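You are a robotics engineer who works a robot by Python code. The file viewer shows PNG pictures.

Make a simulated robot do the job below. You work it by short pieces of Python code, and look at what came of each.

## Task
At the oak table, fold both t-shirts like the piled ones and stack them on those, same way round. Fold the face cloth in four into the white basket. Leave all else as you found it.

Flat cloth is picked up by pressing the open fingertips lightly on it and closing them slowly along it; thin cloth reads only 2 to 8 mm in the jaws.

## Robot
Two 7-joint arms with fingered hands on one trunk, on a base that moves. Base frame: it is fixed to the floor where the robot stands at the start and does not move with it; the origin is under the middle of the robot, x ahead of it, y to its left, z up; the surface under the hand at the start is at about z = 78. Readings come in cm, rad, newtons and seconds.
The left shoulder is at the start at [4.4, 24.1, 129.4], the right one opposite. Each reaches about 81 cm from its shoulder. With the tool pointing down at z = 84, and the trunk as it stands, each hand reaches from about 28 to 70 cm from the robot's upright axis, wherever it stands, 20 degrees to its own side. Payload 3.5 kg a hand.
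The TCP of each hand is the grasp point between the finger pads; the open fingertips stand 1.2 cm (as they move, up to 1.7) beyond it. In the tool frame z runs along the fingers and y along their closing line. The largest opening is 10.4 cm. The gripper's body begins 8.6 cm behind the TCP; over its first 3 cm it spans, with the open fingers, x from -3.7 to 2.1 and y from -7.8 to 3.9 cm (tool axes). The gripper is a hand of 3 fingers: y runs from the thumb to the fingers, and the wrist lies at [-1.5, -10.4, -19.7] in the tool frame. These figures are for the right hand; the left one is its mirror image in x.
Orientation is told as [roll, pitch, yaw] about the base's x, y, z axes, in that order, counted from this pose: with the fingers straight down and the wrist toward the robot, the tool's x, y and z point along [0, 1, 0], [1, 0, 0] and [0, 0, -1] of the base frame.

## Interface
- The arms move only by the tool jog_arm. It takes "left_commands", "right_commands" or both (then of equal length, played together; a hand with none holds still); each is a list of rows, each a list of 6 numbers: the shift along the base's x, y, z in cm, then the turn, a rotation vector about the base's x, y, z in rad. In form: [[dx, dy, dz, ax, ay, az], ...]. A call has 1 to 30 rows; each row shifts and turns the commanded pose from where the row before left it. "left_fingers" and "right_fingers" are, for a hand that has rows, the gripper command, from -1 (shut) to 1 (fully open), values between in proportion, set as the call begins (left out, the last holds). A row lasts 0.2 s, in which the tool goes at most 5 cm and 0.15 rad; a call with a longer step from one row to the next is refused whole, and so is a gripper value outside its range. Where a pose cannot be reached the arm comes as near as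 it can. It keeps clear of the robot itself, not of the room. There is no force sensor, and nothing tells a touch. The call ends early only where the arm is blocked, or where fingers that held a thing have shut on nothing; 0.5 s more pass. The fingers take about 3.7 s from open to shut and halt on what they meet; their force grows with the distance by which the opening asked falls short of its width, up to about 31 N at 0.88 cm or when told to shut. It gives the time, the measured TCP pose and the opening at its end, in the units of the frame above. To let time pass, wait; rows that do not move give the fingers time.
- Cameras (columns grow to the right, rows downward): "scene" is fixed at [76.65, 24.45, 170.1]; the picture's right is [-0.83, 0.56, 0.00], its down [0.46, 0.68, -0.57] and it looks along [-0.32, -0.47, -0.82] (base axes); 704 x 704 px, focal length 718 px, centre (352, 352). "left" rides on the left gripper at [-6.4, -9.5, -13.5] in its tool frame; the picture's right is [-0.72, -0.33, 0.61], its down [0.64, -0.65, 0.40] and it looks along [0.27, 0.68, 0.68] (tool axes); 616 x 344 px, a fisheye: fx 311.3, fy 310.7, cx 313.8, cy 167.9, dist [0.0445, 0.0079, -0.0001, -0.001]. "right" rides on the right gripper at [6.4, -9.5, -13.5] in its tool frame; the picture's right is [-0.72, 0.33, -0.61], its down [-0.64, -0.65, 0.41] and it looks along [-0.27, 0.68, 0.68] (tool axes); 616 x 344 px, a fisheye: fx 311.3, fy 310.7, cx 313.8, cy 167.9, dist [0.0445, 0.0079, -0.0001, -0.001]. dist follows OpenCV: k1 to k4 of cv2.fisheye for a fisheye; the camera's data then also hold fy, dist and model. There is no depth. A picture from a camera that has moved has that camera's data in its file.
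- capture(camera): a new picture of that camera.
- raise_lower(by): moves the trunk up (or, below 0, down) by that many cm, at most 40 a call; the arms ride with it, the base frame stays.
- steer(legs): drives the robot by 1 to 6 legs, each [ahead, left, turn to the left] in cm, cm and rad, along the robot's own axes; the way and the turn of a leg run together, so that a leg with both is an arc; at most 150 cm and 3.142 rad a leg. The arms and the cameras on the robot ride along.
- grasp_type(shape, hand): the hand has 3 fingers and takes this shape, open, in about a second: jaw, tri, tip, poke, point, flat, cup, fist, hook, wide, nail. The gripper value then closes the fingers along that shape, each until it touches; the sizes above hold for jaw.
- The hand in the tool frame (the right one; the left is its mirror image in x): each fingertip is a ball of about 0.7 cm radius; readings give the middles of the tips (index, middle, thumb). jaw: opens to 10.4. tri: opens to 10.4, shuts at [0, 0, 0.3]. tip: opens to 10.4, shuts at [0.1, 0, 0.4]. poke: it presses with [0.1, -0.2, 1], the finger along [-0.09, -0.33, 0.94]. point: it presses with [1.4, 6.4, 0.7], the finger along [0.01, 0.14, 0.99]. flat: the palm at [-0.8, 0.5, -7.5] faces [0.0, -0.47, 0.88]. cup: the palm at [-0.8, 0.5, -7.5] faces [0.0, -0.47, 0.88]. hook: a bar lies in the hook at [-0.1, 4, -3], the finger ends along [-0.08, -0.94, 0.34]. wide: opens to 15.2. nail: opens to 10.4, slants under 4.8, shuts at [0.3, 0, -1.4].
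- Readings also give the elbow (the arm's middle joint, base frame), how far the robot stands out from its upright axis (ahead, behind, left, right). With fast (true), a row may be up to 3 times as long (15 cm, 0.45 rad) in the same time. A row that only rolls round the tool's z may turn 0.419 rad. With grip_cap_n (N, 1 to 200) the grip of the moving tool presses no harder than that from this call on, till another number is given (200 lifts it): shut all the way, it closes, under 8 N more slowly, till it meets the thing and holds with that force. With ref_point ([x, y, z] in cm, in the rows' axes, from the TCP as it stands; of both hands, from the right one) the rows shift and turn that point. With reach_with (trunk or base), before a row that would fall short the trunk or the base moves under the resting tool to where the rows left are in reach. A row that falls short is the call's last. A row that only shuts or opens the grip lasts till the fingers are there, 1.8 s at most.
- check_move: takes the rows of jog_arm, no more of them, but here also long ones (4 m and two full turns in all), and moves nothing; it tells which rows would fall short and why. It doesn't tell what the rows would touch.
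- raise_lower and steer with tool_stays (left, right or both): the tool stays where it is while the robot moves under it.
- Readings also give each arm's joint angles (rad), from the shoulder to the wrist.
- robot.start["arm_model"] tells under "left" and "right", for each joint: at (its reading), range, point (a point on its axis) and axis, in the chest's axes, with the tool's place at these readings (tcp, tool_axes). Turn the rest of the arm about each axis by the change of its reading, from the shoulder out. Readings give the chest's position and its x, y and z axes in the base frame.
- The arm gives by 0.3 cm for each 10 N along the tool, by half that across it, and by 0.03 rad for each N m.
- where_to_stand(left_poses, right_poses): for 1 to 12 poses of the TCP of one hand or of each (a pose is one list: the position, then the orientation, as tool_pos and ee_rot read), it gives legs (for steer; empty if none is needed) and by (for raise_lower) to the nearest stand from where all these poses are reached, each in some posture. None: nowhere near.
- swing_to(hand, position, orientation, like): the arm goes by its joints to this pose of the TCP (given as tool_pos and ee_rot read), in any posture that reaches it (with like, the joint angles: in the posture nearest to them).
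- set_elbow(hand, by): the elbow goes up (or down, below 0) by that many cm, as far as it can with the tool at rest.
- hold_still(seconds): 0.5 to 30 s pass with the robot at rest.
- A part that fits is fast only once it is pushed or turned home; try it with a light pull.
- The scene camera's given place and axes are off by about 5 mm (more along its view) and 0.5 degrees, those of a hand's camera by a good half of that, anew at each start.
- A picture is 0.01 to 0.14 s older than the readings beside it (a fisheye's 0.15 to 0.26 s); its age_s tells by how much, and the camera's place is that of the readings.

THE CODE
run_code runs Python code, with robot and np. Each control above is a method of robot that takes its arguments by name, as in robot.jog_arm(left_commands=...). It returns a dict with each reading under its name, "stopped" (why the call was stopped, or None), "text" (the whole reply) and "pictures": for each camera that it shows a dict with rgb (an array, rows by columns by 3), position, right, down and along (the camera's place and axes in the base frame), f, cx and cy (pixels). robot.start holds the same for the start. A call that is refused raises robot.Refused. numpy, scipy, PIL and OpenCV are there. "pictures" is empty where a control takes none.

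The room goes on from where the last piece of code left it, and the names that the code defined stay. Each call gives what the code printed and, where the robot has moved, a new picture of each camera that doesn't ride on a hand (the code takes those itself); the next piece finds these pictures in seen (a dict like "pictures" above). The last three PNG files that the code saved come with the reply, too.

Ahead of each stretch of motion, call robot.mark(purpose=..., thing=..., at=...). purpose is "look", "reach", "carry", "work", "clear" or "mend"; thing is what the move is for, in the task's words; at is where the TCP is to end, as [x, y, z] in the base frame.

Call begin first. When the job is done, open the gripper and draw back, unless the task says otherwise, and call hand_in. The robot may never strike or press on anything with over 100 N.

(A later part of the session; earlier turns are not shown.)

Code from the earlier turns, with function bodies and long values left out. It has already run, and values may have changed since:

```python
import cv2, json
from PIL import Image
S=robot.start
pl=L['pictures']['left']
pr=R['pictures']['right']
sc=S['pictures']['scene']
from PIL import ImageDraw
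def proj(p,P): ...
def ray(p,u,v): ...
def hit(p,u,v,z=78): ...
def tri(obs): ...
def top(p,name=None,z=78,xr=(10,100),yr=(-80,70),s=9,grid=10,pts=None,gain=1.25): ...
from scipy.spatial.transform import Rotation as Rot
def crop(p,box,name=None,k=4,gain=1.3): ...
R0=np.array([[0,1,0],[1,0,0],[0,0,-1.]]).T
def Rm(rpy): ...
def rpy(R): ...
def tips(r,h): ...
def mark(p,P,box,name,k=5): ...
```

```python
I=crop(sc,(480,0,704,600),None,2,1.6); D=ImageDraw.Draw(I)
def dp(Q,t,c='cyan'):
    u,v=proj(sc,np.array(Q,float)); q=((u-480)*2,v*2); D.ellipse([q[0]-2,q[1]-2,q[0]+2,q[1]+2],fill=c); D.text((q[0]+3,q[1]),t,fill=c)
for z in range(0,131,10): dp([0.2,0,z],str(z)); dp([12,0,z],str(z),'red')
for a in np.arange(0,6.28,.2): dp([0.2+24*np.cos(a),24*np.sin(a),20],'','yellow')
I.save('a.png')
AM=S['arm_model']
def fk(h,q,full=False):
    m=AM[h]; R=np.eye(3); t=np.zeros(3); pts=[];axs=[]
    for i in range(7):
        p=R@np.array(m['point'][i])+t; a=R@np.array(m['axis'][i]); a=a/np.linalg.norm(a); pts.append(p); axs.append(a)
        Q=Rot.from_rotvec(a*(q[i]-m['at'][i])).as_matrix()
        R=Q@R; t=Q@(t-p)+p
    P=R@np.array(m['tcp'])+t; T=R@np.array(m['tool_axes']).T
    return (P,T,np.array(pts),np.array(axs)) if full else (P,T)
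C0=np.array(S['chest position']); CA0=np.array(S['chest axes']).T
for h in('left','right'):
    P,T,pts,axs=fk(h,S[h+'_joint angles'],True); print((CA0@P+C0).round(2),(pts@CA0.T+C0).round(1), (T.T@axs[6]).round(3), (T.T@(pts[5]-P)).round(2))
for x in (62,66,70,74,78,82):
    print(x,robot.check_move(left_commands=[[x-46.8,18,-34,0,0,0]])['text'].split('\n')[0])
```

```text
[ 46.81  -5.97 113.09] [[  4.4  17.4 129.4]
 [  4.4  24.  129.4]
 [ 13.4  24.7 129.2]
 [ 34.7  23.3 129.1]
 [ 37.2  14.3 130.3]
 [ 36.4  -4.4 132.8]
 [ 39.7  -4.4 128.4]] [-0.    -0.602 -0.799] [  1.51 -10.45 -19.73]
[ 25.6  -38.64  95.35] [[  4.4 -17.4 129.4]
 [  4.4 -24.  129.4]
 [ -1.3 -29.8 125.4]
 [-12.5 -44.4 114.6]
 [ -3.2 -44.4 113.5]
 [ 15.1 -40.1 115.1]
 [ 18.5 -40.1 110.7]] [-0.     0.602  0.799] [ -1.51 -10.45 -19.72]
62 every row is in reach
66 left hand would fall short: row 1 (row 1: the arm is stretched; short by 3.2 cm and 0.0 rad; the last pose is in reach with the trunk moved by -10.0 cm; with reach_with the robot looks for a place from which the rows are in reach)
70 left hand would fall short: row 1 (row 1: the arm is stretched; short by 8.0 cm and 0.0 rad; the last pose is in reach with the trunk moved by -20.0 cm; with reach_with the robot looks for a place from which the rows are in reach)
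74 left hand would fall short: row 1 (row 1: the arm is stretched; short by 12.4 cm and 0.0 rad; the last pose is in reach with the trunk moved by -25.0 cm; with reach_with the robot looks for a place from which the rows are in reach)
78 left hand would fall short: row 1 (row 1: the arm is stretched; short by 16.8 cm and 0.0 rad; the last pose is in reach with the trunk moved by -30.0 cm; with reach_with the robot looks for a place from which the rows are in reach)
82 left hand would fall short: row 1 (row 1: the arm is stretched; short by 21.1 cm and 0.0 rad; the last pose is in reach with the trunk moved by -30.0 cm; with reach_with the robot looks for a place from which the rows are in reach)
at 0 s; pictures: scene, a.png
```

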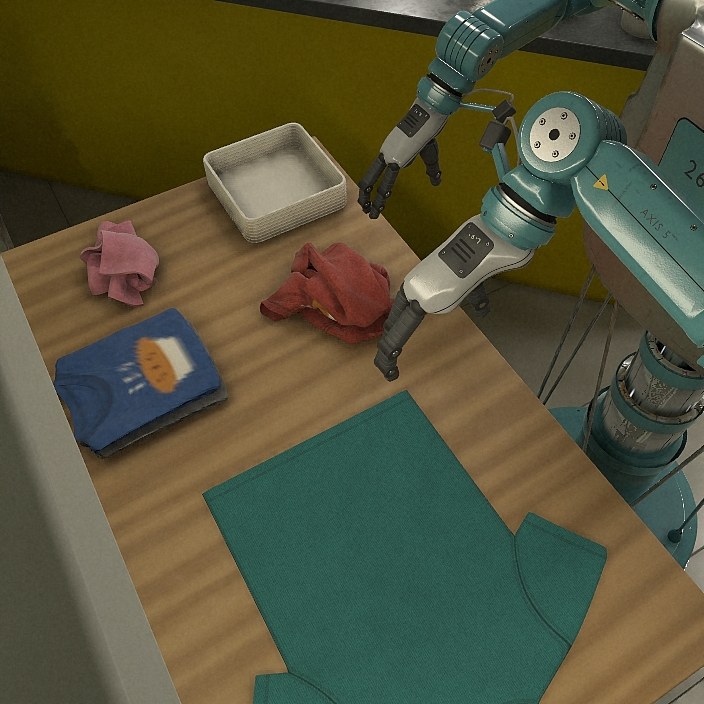

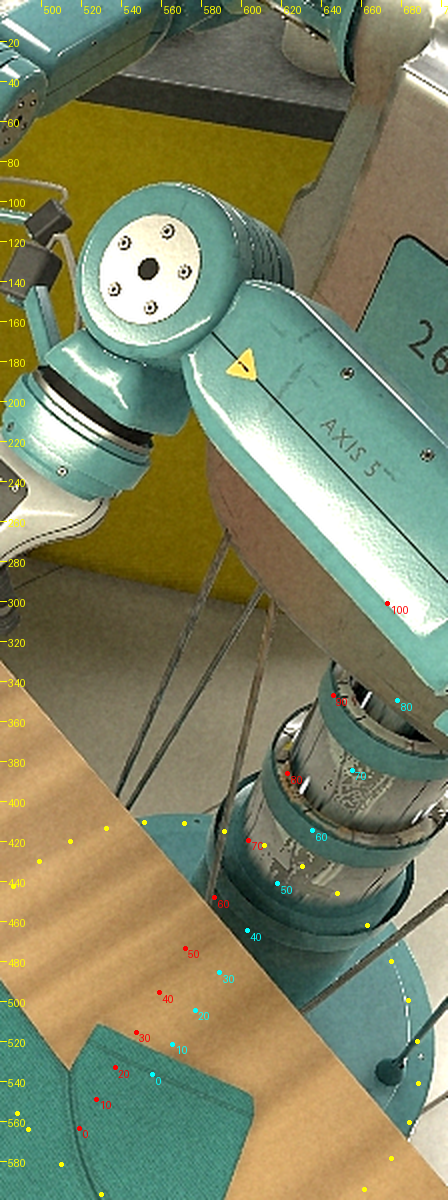

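```python
from scipy.interpolate import PchipInterpolator, CubicSpline
from scipy.spatial.transform import Slerp
HN={'L':'left','R':'right'}
cur=S; cmd={}
def sync(r=None,hs=('left','right')):
    global cur
    if r is not None: cur=r
    for h in hs: cmd[h]=(np.array(cur[h+'_tool_pos'],float),Rm(cur[h+'_ee_rot']))
sync(S)
def show(r):
    print('t',r['time_s'],'stopped',r['stopped'],'base',r['robot x, y, heading'],'chest',r['chest position'])
    for h in('left','right'):
        print(' ',h,r[h+'_tool_pos'],np.degrees(r[h+'_ee_rot']).round(1),'open',r[h+'_opening'],'err',(np.array(r[h+'_tool_pos'])-cmd[h][0]).round(2),'tips',r[h+'_fingertips'],'q',np.round(r[h+'_joint angles'],2))
def fv(o): return None if o is None else float(np.clip(2*o/10.4-1,-1,1))
def plan(L=None,R=None,v=3.5,w=0.12,n=None,ease=True,start=None):
    # waypoints: [x,y,z] or [x,y,z,roll,pitch,yaw(deg)]; both hands pass their k-th waypoints together
    W={h:x for h,x in(('left',L),('right',R)) if x is not None}
    K=max(len(x) for x in W.values()); P={};Q={}
    for h,x in W.items():
        x=list(x)+[x[-1]]*(K-len(x)); c=(start or cmd)[h]
        P[h]=[c[0]];Q[h]=[c[1]]
        for p in x:
            P[h].append(np.array(p[:3],float)); Q[h].append(Rm(np.radians(p[3:6])) if len(p)>3 else Q[h][-1])
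        P[h]=np.array(P[h]); Q[h]=Rot.from_matrix(np.array(Q[h]))
    dt=np.full(K,1e-3)
    for h in W:
        dt=np.maximum(dt,np.linalg.norm(np.diff(P[h],axis=0),axis=1)/v); dt=np.maximum(dt,(Q[h][1:]*Q[h][:-1].inv()).magnitude()/w)
    T=np.r_[0,np.cumsum(dt)]
    N=n or max(2,int(np.ceil(T[-1]+(1.5 if ease else 0))))
    if ease and N>=4:
        wt=np.ones(N); wt[[0,-1]]=.4; 
        if N>=6: wt[[1,-2]]=.85
    else: wt=np.ones(N)
    t=np.clip(np.r_[0,np.cumsum(wt)]/wt.sum()*T[-1],0,T[-1])
    rows={};end={}
    for h in W:
        p=PchipInterpolator(T,P[h])(t); q=Slerp(T,Q[h])(t)
        rows[h]=np.c_[np.diff(p,axis=0),(q[1:]*q[:-1].inv()).as_rotvec()]; end[h]=(p[-1],q[-1].as_matrix())
    return rows,end
def chk(L=None,R=None,**k):
    rows,end=plan(L,R,**k); N=len(next(iter(rows.values())))
    if N>30: rows,end=plan(L,R,**{**k,'n':30})
    t=robot.check_move(**{h+'_commands':x.tolist() for h,x in rows.items()})['text']
    t='\n'.join(l for l in t.split('\n') if 'fingertips at' not in l); print(N,'rows:',t); return 'every row is in reach' in t
def send(rows,lo=None,ro=None,quiet=False,**kw):
    global cur
    N=len(next(iter(rows.values())))
    for i in range(0,N,30):
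        a={h+'_commands':np.asarray(x)[i:i+30].tolist() for h,x in rows.items()}
        if lo is not None: a['left_fingers']=fv(lo)
        if ro is not None: a['right_fingers']=fv(ro)
        r=robot.jog_arm(**a,**kw); cur=r
        for h,x in rows.items():
            p,Rr=cmd[h]
            for row in np.asarray(x)[i:i+30]: p=p+row[:3]; Rr=Rot.from_rotvec(row[3:]).as_matrix()@Rr
            cmd[h]=(p,Rr)
        if r['stopped']: print('STOPPED',r['stopped']); show(r); sync(r); return r
    if not quiet: show(r)
    return r
def go(L=None,R=None,lo=None,ro=None,v=3.5,w=0.12,n=None,ease=True,quiet=False,**kw):
    rows,end=plan(L,R,v=v,w=w,n=n,ease=ease); return send(rows,lo,ro,quiet,**kw)
PICS=[]
def cap(c):
    r=robot.capture(camera=c); p=r['pictures'][c]; p['r']={k:v for k,v in r.items() if k not in('pictures','text')}; p['cam']=c; PICS.append(p); return p
def hands(name='h.png',k=2,gain=1.25):
    a=cap('left');b=cap('right')
    I=Image.new('RGB',(616*k,688*k)); I.paste(crop(a,(0,0,616,344),None,k,gain),(0,0)); I.paste(crop(b,(0,0,616,344),None,k,gain),(0,344*k)); I.save(name); return a,b
Lw=[[38,8,100],[34,15,85,0,0,-3]]; Rw=[[35,-23,93],[41,-16.5,85,0,0,-3]]
if chk(Lw,Rw):
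    robot.mark(purpose='reach',thing='green t-shirt',at=[34,15,85])
    go(Lw,Rw,lo=5,ro=5)
    pl1,pr1=hands(); s1=cap('scene')
```

```text
13 rows: right hand would fall short: row 2, 3 (row 2: joint 4 at its end (1 is at the shoulder); short by 2.0 cm and 0.0 rad; another posture of the arm reaches the last pose; with reach_with the robot looks for a place from which the rows are in reach)
at 0 s; pictures: scene
```

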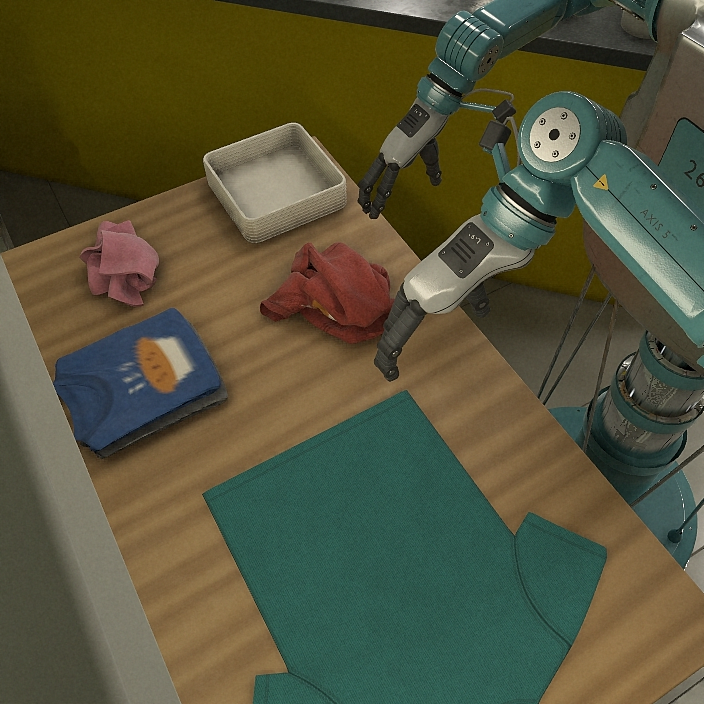

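```python
Lw=[[43,1,106],[38,10,95],[34,15,85,0,0,-3]]; Rw=[[33,-35,93.5],[39,-23,91.5],[41,-16.5,85,0,0,-3]]
if chk(Lw,Rw):
    robot.mark(purpose='reach',thing='green t-shirt',at=[34,15,85])
    go(Lw,Rw,lo=5,ro=5)
    pl1,pr1=hands(); s1=cap('scene')
```

```text
13 rows: every row is in reach
t 3.1 stopped None base [0.18, 0.03, -0.001] chest [2.42, -0.01, 129.56]
  left [34.02, 15.07, 84.98] [-0.1 -0.1 -2.8] open 4.99 err [ 0.02  0.07 -0.02] tips [[-0.56, 3.23, 0.41], [1.02, 3.21, 0.37], [0.0, -3.32, 0.3]] q [ 1.08  0.76 -1.97  2.18  0.07 -1.33  1.81]
  right [41.02, -16.5, 84.96] [-0.2  0.1 -2.9] open 4.9 err [ 0.02  0.   -0.04] tips [[0.57, 3.21, 0.46], [-1.08, 3.16, 0.38], [0.03, -3.3, 0.34]] q [ 0.08  0.32 -0.5   1.98 -0.09 -1.31  0.65]
at 3 s; pictures: scene, h.png
```

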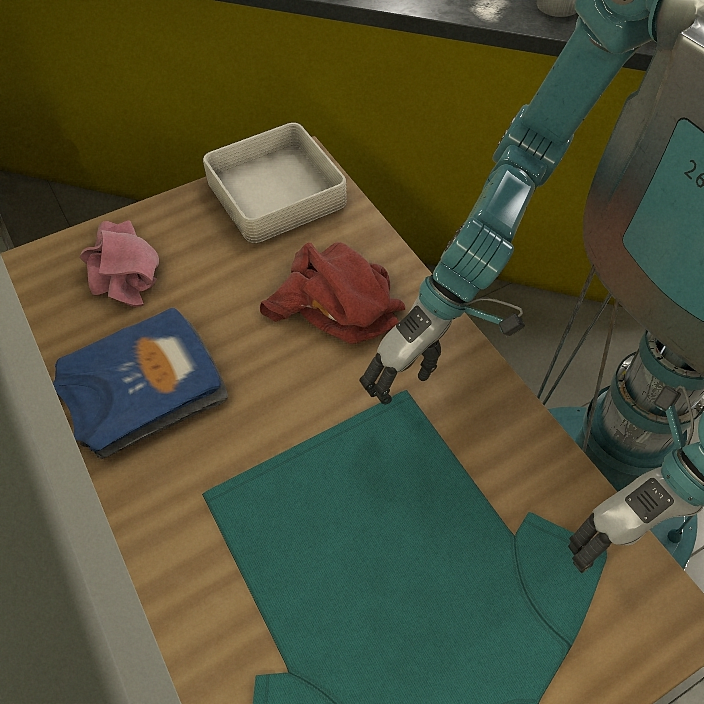

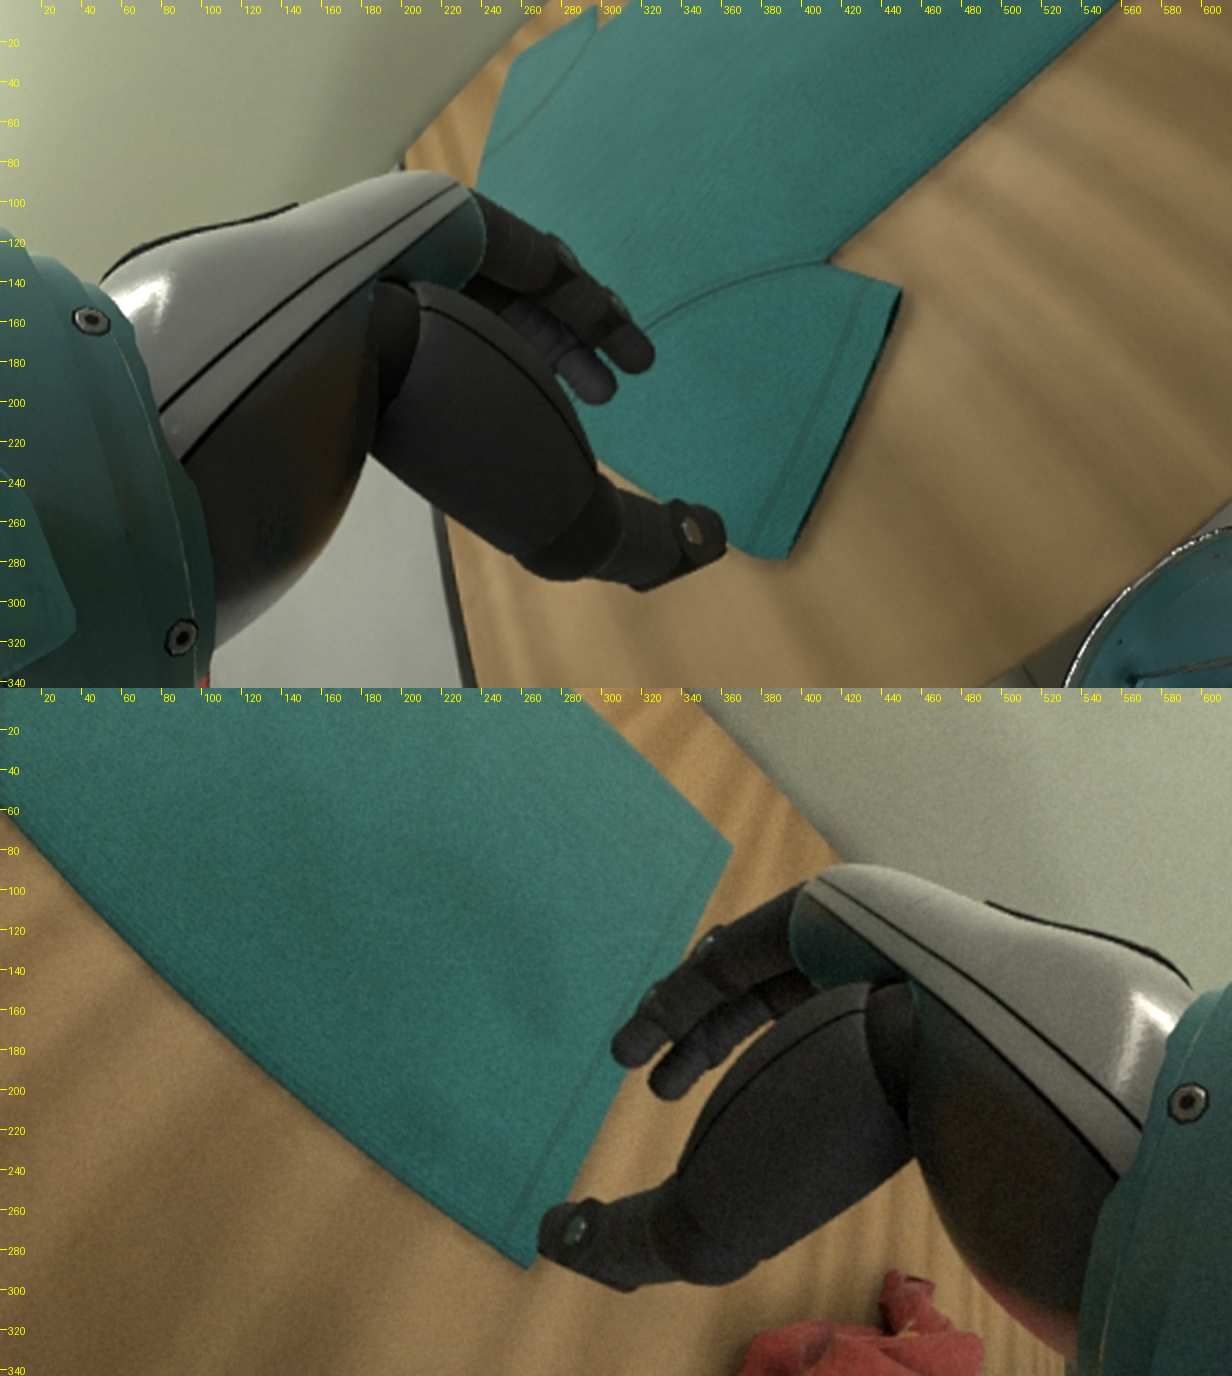

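```python
from scipy.optimize import least_squares
sc['cam']='scene'; pl['cam']='left'; pr['cam']='right'
def corr(p,c):
    B=np.array([p['right'],p['down'],p['along']]).T
    B2=B@Rot.from_rotvec(c[3:]).as_matrix()
    q=dict(p); q['position']=p['position']+B@c[:3]; q['right'],q['down'],q['along']=B2.T; return q
OBS=dict(hemN=[(sc,407.3,390),(pl,567,275.3),(pr,139,72),(pr1,263.5,290)],
hemF=[(sc,202,493.5),(pl,446,121),(pr,269.5,5),(pr1,366,79)],
apN=[(sc,514.3,535.3),(pl1,413.5,130)],c1=[(sc,528.5,511.3),(pl1,450.5,143)],
cF1=[(sc,255.3,675),(pl,338,184)],apF=[(sc,288.3,671.8),(pl,339.5,201.5),(pl1,298,10)],
nl=[(sc,218,386),(pl,530,96),(pr,308,58)],fl=[(sc,98,449),(pl,458,46),(pr,338,24)],pie=[(sc,154.5,366),(pl,532.5,48.5),(pr,351.3,73)])
FLAT=['hemN','hemF','apN','c1','cF1','apF']
KNOWN=[]
def ba():
    names=list(OBS); X0=np.array([tri(OBS[n])[0] for n in names])
    def f(x):
        c=dict(scene=x[:6],left=x[6:12],right=x[12:18]); X=x[19:].reshape(-1,3); r=[]
        for n,P in zip(names,X):
            for p,u,v in OBS[n]: r+=list((proj(corr(p,c[p['cam']]),P)-[u,v])/0.8)
            if n in FLAT: r.append((P[2]-x[18])/0.1)
        for p,P,u,v in KNOWN: r+=list((proj(corr(p,c[p['cam']]),P)-[u,v])/1.5)
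        r+=list(x[:6]/[.35,.35,.6,.006,.006,.006])+list(x[6:18]/([.2,.2,.3,.004,.004,.004]*2))
        return np.array(r)
    s=least_squares(f,np.r_[np.zeros(18),78.3,X0.ravel()]); x=s.x
    cov=np.linalg.inv(s.jac.T@s.jac)
    print('cost',s.cost,'z',x[18].round(2),'+-',np.sqrt(cov[18,18]).round(2)); print(x[:18].reshape(3,6).round(4))
    for n,P in zip(names,x[19:].reshape(-1,3)): print(n,P.round(2))
    return dict(scene=x[:6],left=x[6:12],right=x[12:18])
CAL=ba()
def C(p): return corr(p,CAL[p['cam']])
mark(C(s1),list(tips(cur,'left'))+list(tips(cur,'right')),(340,340,640,600),'a.png',5)
mark(C(pl1),tips(cur,'left'),(230,100,470,344),'b.png',4)
mark(C(pr1),tips(cur,'right'),(200,60,400,344),'c.png',4)
```

```text
cost 13.07381567479659 z 78.57 +- 0.2
[[-0.1698 -0.0799  0.3138  0.0011 -0.0037  0.0006]
 [-0.1248  0.0745  0.1685 -0.0063 -0.0009 -0.0029]
 [ 0.0441  0.0762 -0.0771 -0.0036 -0.002  -0.0022]]
hemN [ 38.74 -18.66  78.54]
hemF [ 71.74 -20.6   78.6 ]
apN [40.08  7.35 78.45]
c1 [36.61  6.09 78.65]
cF1 [76.97  3.49 78.62]
apF [73.53  5.21 78.58]
nl [ 62.34 -33.13  81.33]
fl [ 80.8  -32.86  81.91]
pie [ 68.58 -40.97  81.88]
at 3 s; pictures: a.png, b.png, c.png
```

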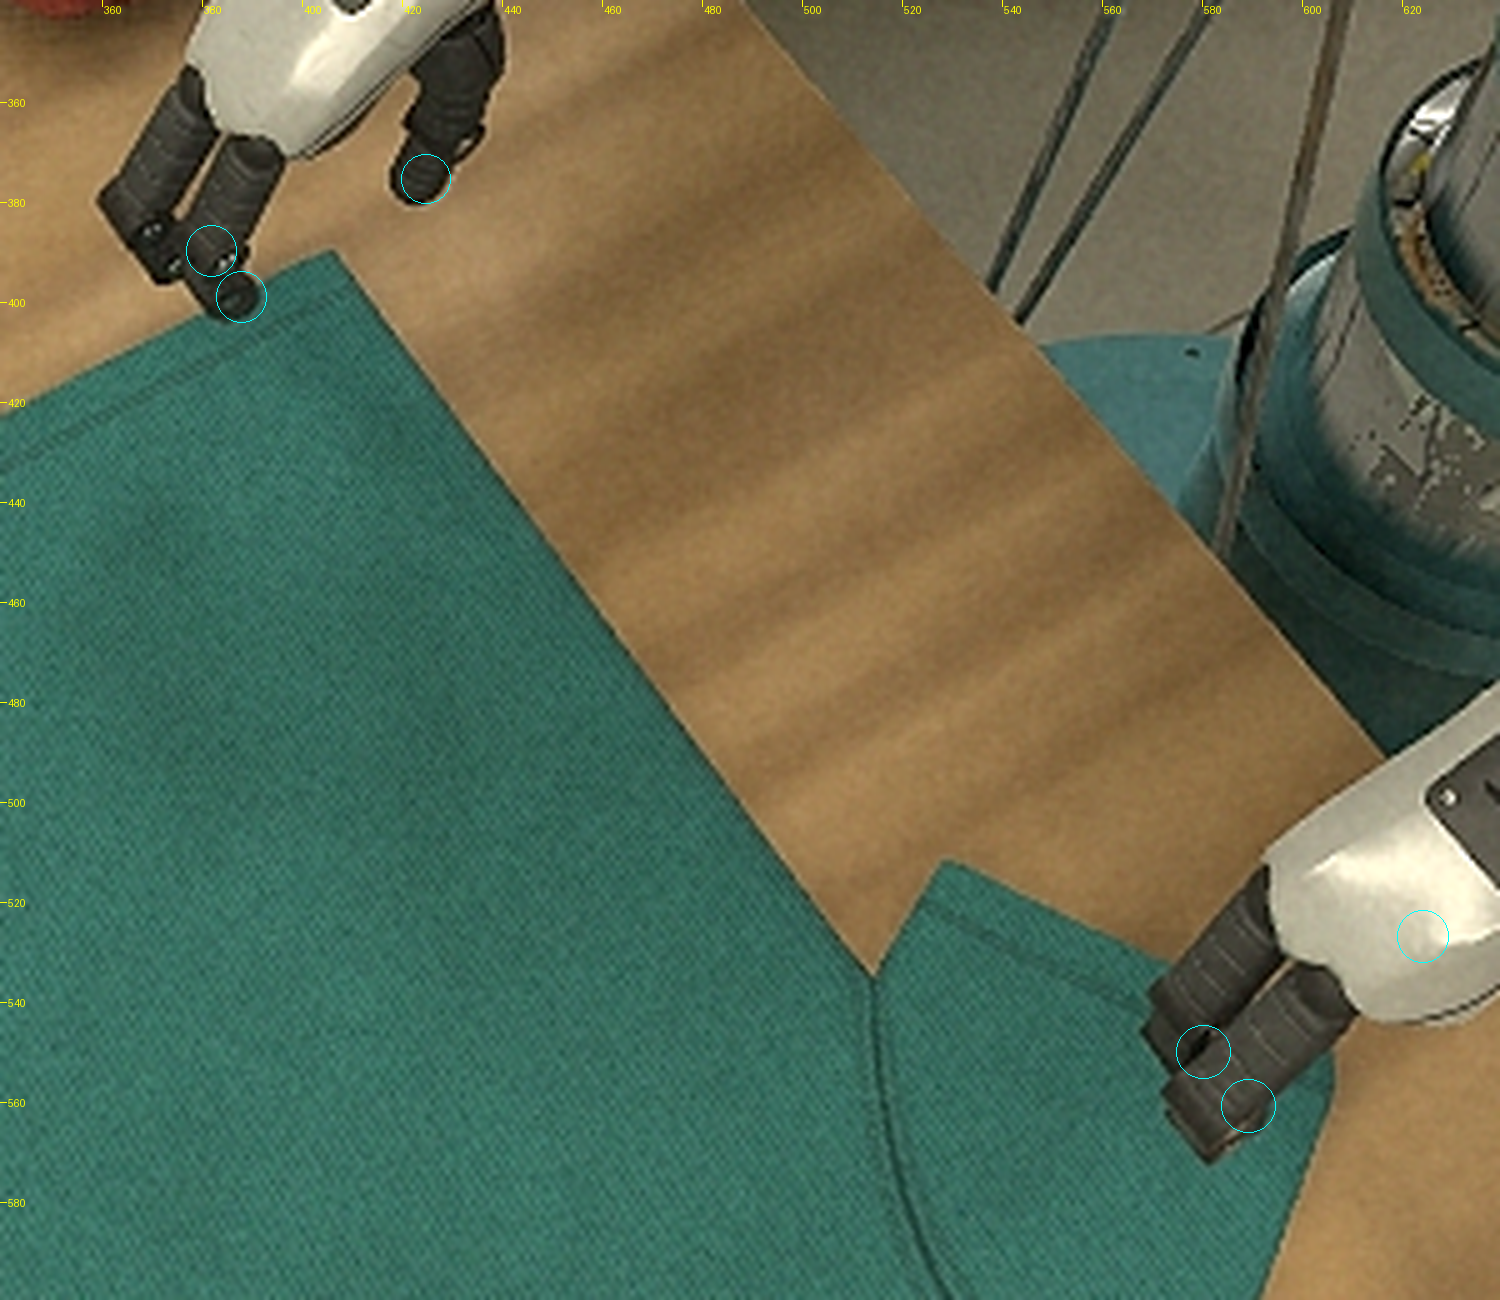

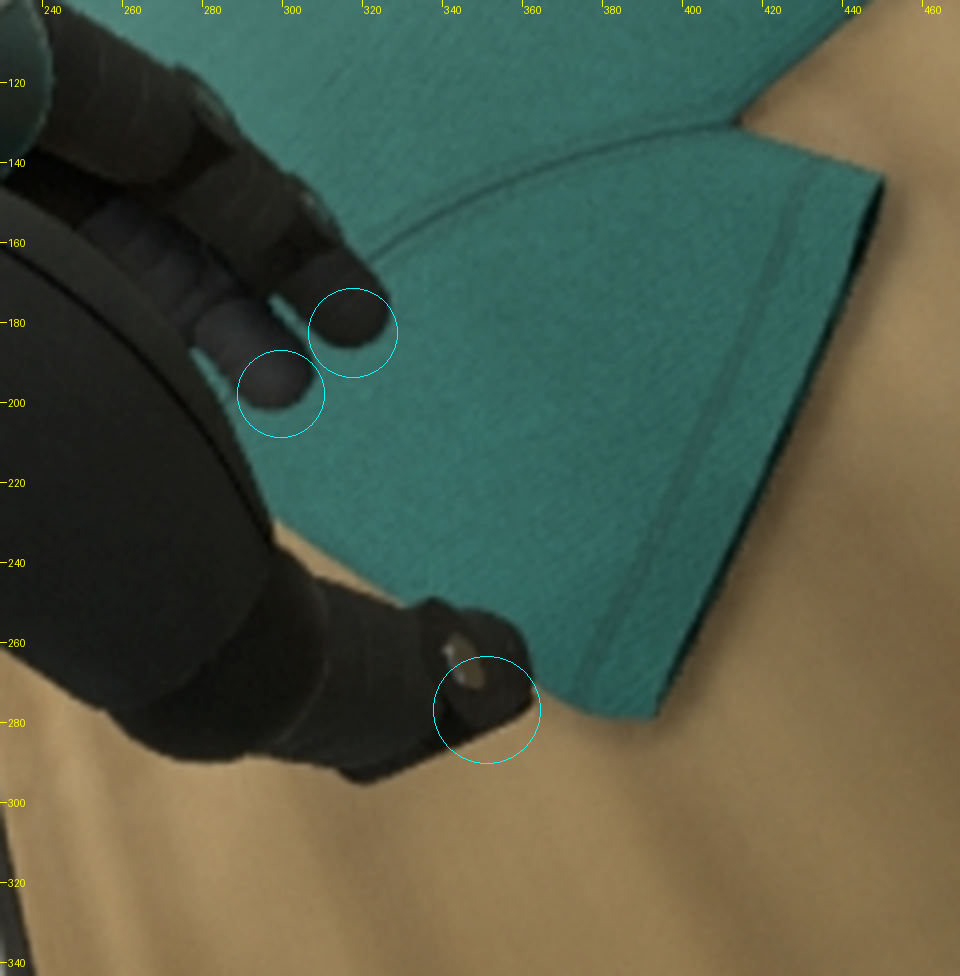

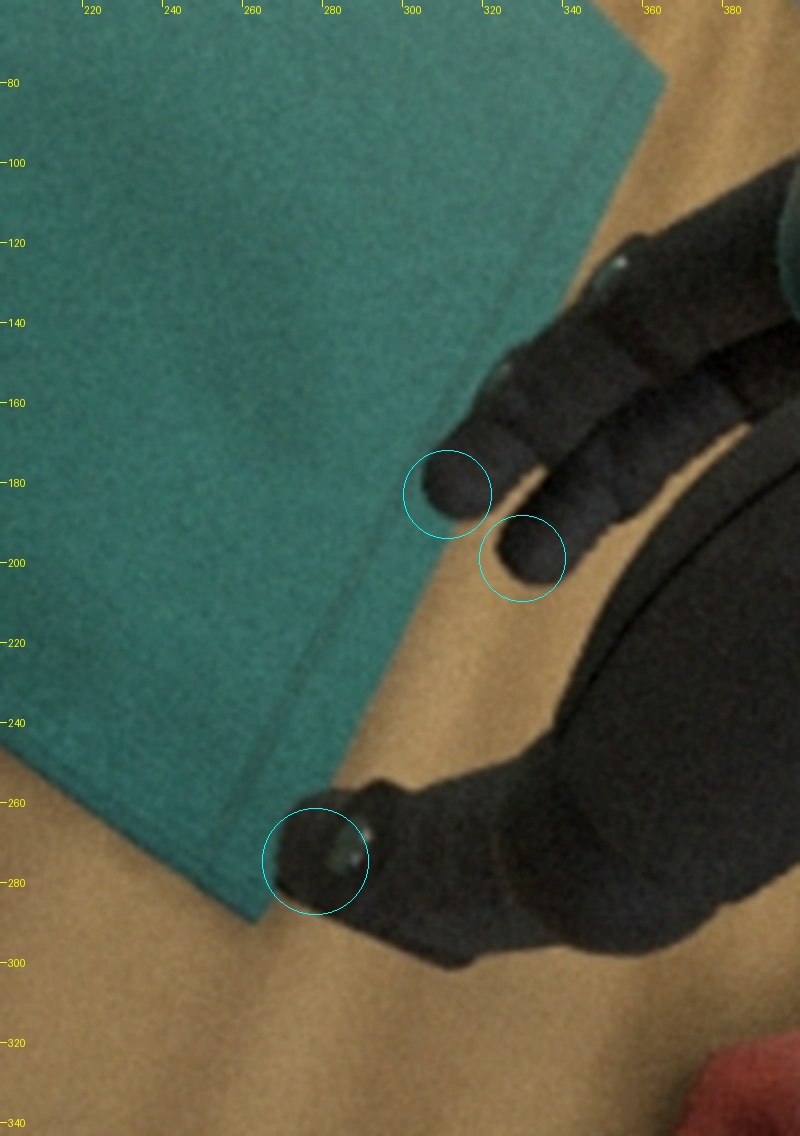

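```python
robot.mark(purpose='reach',thing='green t-shirt',at=[33.4,14.8,79.3])
go([[33.4,14.8,81],[33.4,14.8,79.3]],[[40.2,-16.3,81],[40.2,-16.3,79.3]],v=1.2)
pl2,pr2=hands()
```

```text
t 4.9 stopped None base [0.18, 0.03, -0.001] chest [2.36, 0.0, 129.61]
  left [33.44, 14.77, 79.34] [-0.1 -0.2 -3.2] open 4.99 err [ 0.04 -0.03  0.04] tips [[-0.56, 3.23, 0.41], [1.02, 3.21, 0.37], [0.0, -3.32, 0.3]] q [ 0.97  0.68 -2.    1.99 -0.04 -1.24  1.87]
  right [40.16, -16.28, 79.38] [-0.1  0.  -2.9] open 4.9 err [-0.04  0.02  0.08] tips [[0.57, 3.21, 0.46], [-1.08, 3.16, 0.38], [0.03, -3.3, 0.34]] q [ 0.02  0.3  -0.52  1.82 -0.16 -1.11  0.7 ]
at 5 s; pictures: scene, h.png
```

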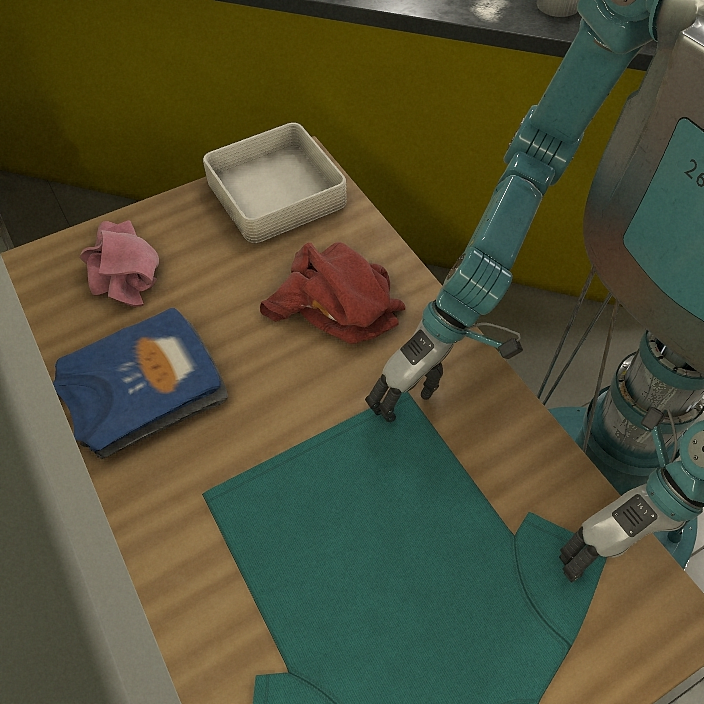

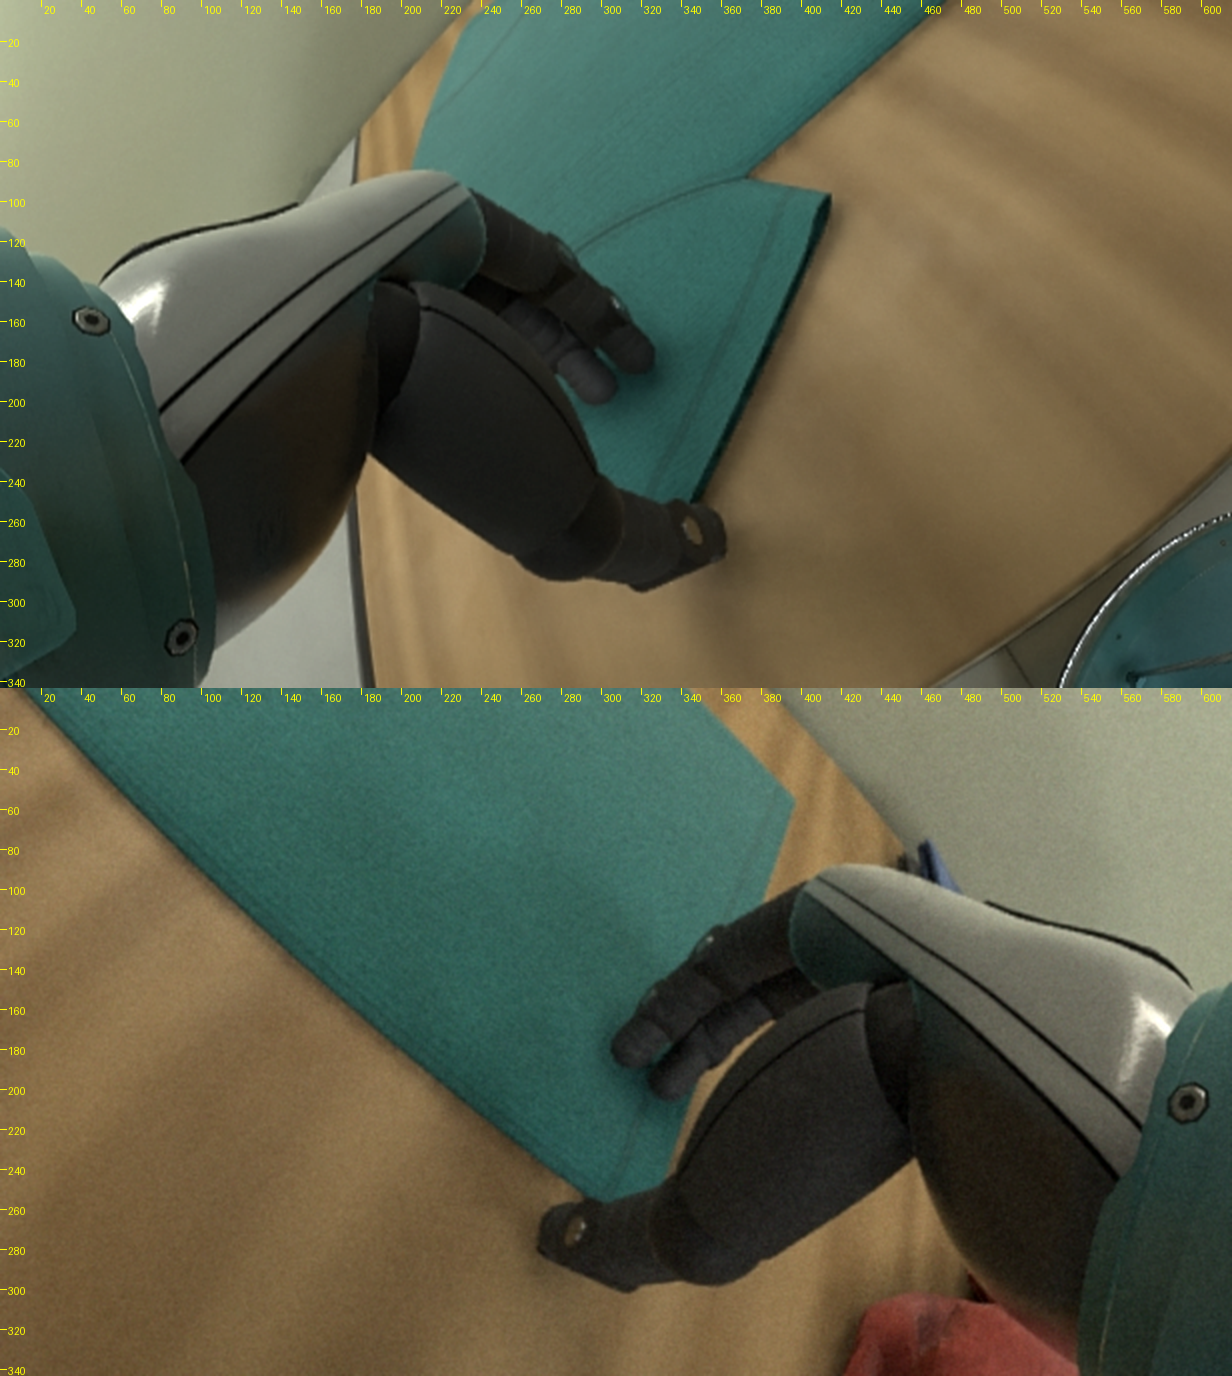

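```python
go([[33.4,14.8,78.9]],[[40.2,-16.3,78.9]],v=0.3,ease=False)
pl3,pr3=hands()
```

```text
t 5.7 stopped None base [0.18, 0.03, -0.001] chest [2.29, 0.01, 129.62]
  left [33.52, 14.75, 79.27] [-0.1 -0.8 -3.2] open 4.9 err [ 0.12 -0.05  0.37] tips [[-0.69, 3.1, 0.41], [1.16, 3.11, 0.45], [0.0, -3.32, 0.3]] q [ 0.96  0.68 -2.    1.98 -0.05 -1.24  1.88]
  right [40.21, -16.27, 79.29] [ 0.  -0.5 -2.9] open 4.96 err [0.01 0.03 0.39] tips [[0.62, 3.08, 0.45], [-1.09, 3.16, 0.37], [0.03, -3.3, 0.34]] q [ 0.02  0.3  -0.52  1.82 -0.17 -1.1   0.7 ]
at 6 s; pictures: scene, h.png
```

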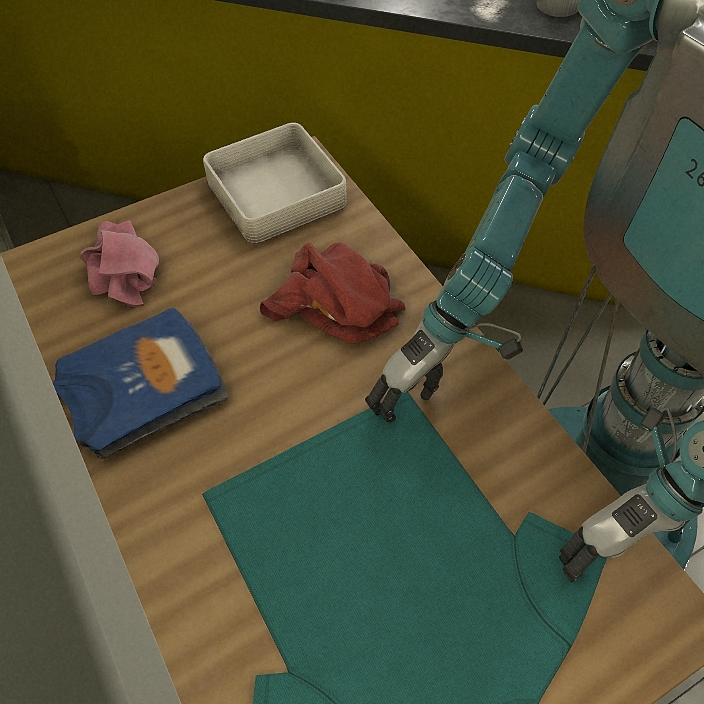

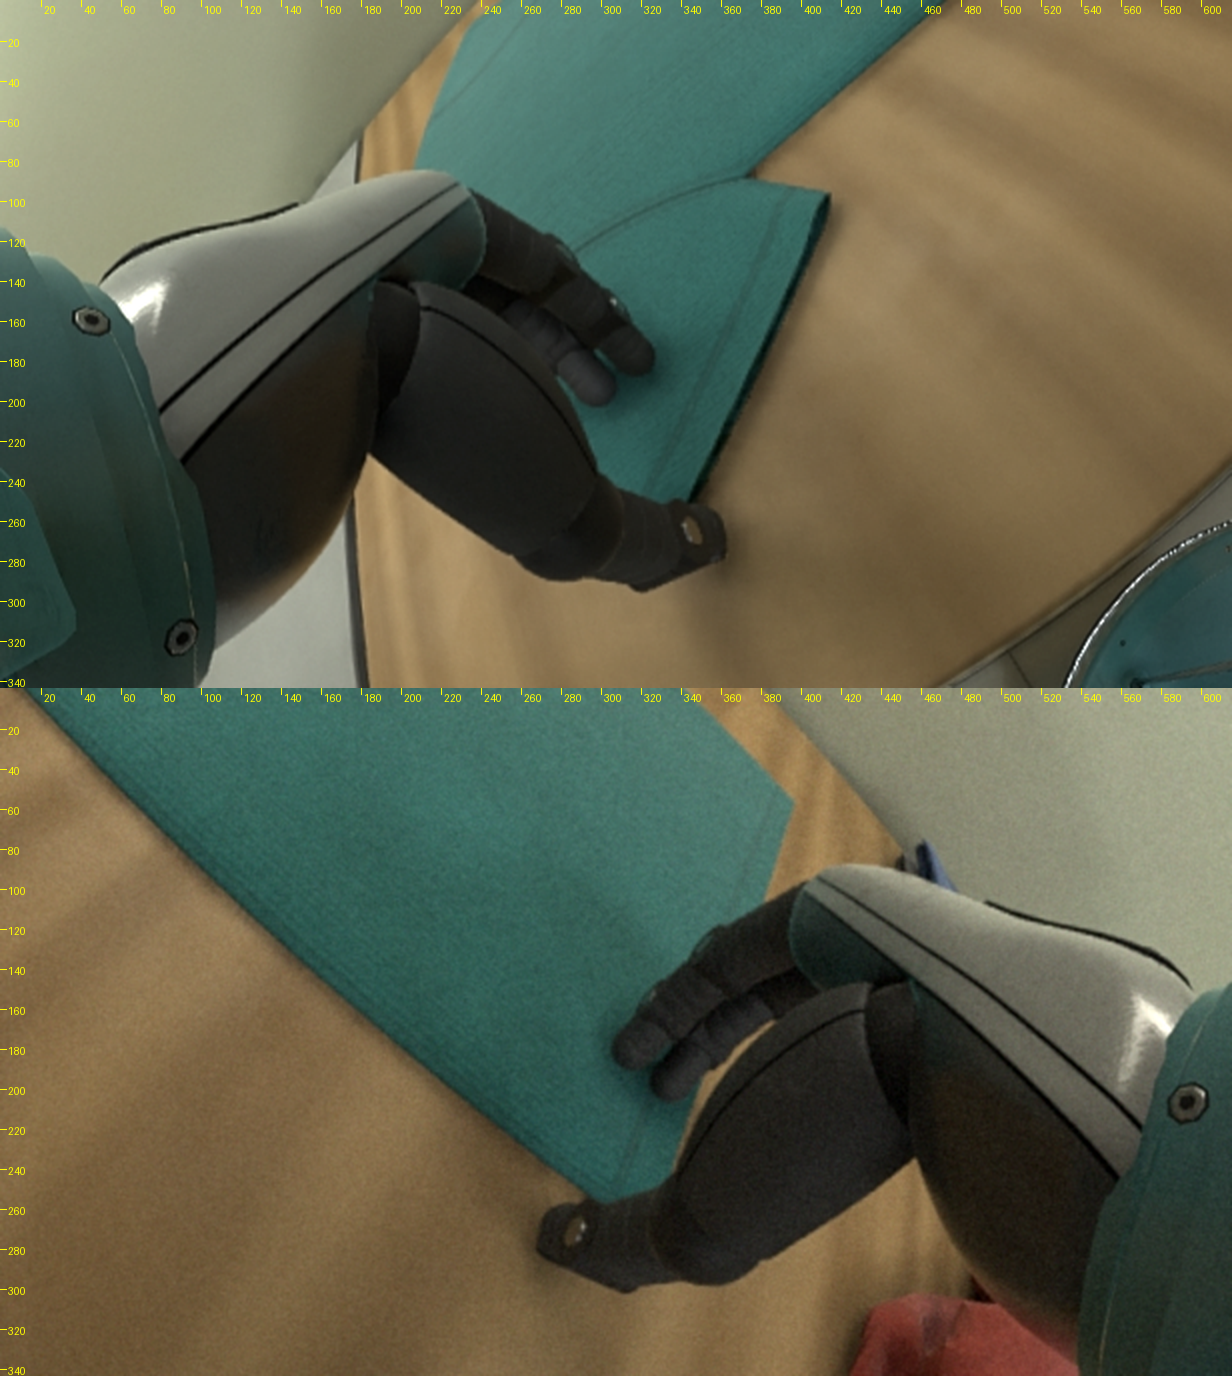

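```python
ZT=78.2; ZC=79.35
robot.mark(purpose='work',thing='green t-shirt',at=[33.4,14.8,79.15])
rows={h:np.zeros((10,6)) for h in('left','right')}
for h in rows: rows[h][0,2]=0.25
send(rows,lo=0,ro=0)
pl4,pr4=hands()
```

```text
t 8.3 stopped None base [0.18, 0.03, -0.001] chest [2.37, -0.01, 129.61]
  left [33.48, 14.77, 79.4] [-0.1 -0.2 -3.2] open 0.0 err [ 0.08 -0.03  0.25] tips [[-0.69, 0.31, 0.42], [1.07, 0.19, 0.41], [-0.06, -1.13, 0.4]] q [ 0.97  0.69 -2.    1.99 -0.04 -1.24  1.87]
  right [40.24, -16.23, 79.35] [-0.1 -0.1 -2.9] open 0.0 err [0.04 0.07 0.2 ] tips [[0.64, 0.3, 0.48], [-1.14, 0.06, 0.24], [0.05, -0.89, 0.38]] q [ 0.03  0.3  -0.52  1.82 -0.16 -1.11  0.7 ]
at 8 s; pictures: scene, h.png
```

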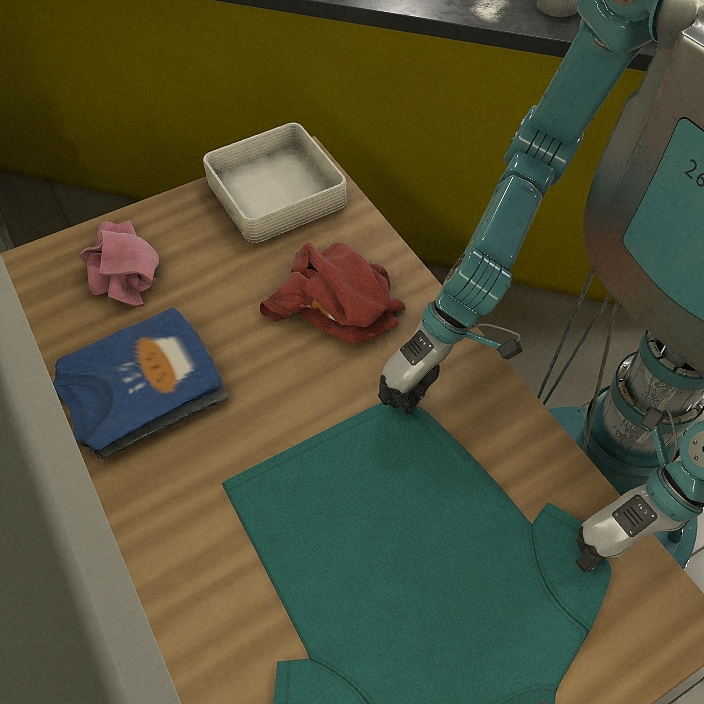

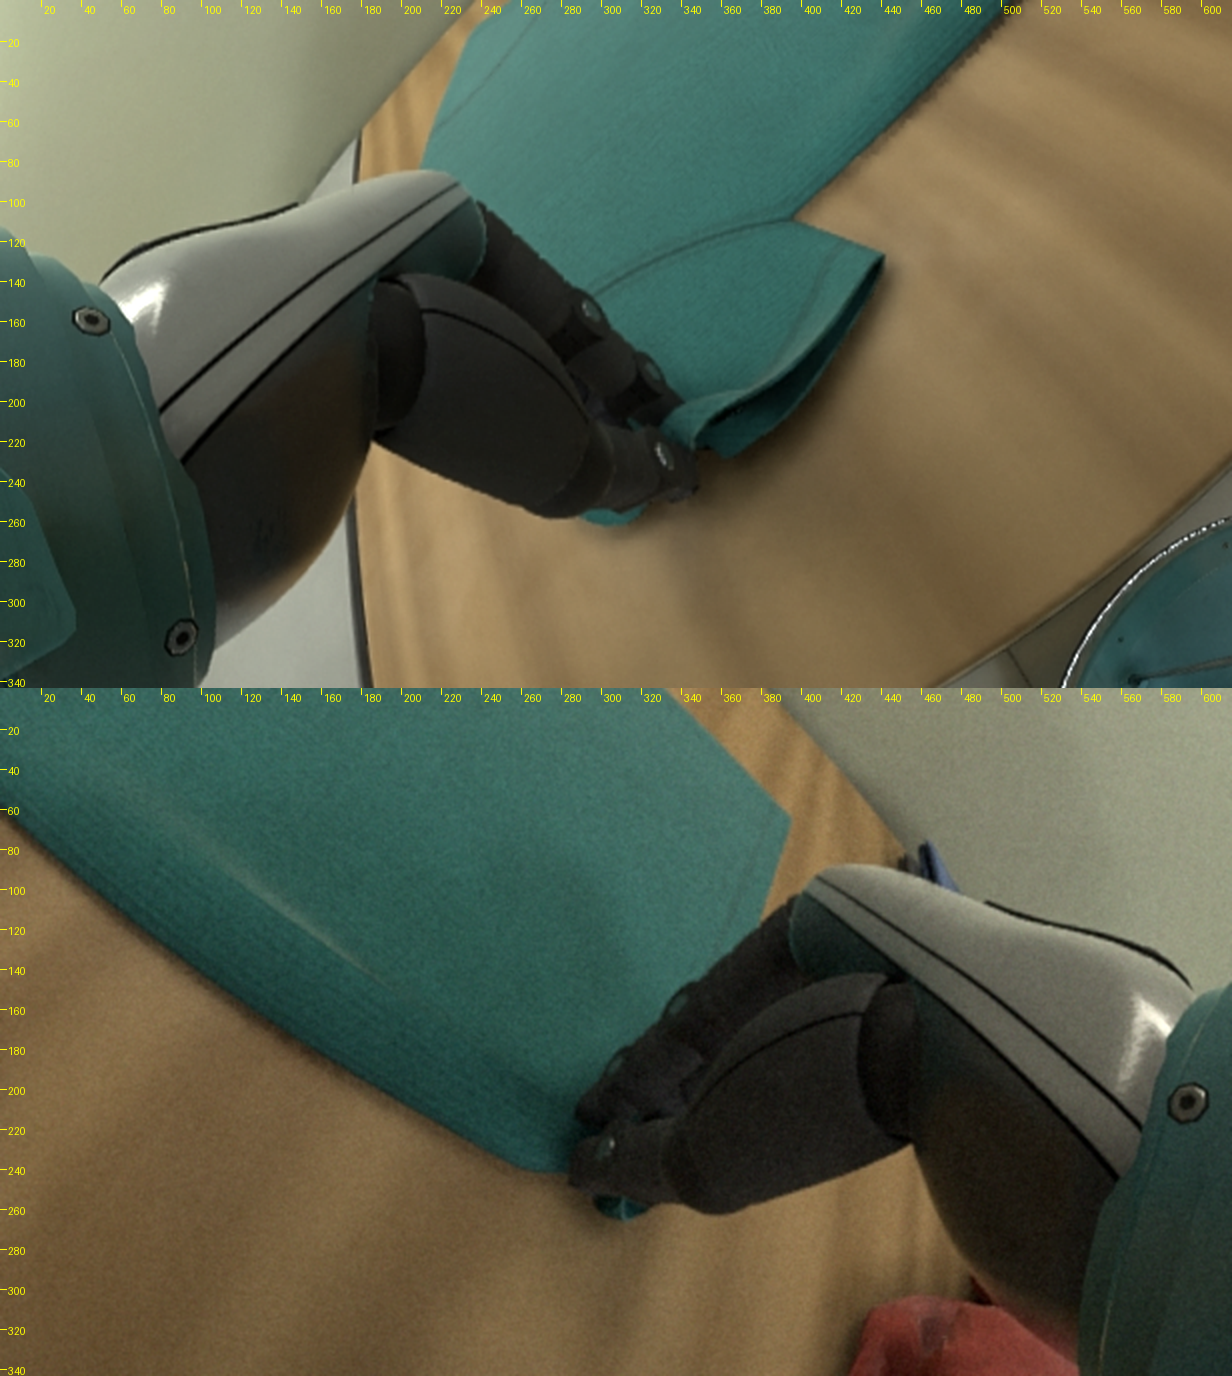

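```python
robot.mark(purpose='work',thing='green t-shirt',at=[40,14.4,90.5])
Lw=[[31.5,14.9,80.6],[29.8,15,82],[33,14.8,87.5],[40,14.4,90.8,0,5,-3]]
Rw=[[38.3,-16.2,80.3],[36.4,-16.1,80.8],[37,-16.1,82.3],[39,-16.2,83.4,0,12,-3]]
if chk(Lw,Rw,v=2):
    go(Lw,Rw,v=2)
    a,b=hands(); s=cap('scene'); top(C(s),'t.png',z=78.5,xr=(20,90),yr=(-35,35),s=14,grid=5)
```

```text
11 rows: every row is in reach
t 11.2 stopped None base [0.18, 0.03, -0.001] chest [2.39, 0.0, 129.6]
  left [39.99, 14.38, 90.87] [-0.2  4.9 -3.1] open 0.0 err [-0.01 -0.02  0.07] tips [[-0.68, 0.2, 0.42], [1.02, 0.16, 0.34], [0.03, -0.94, 0.43]] q [ 1.27  0.75 -1.83  2.12  0.48 -1.26  1.6 ]
  right [38.97, -16.23, 83.44] [ 0.1 12.  -3. ] open 0.0 err [-0.03 -0.03  0.04] tips [[0.64, 0.3, 0.48], [-1.04, 0.25, 0.3], [0.08, -0.82, 0.25]] q [ 0.13  0.28 -0.47  1.92  0.05 -1.47  0.58]
at 12 s; pictures: scene, h.png, t.png
```

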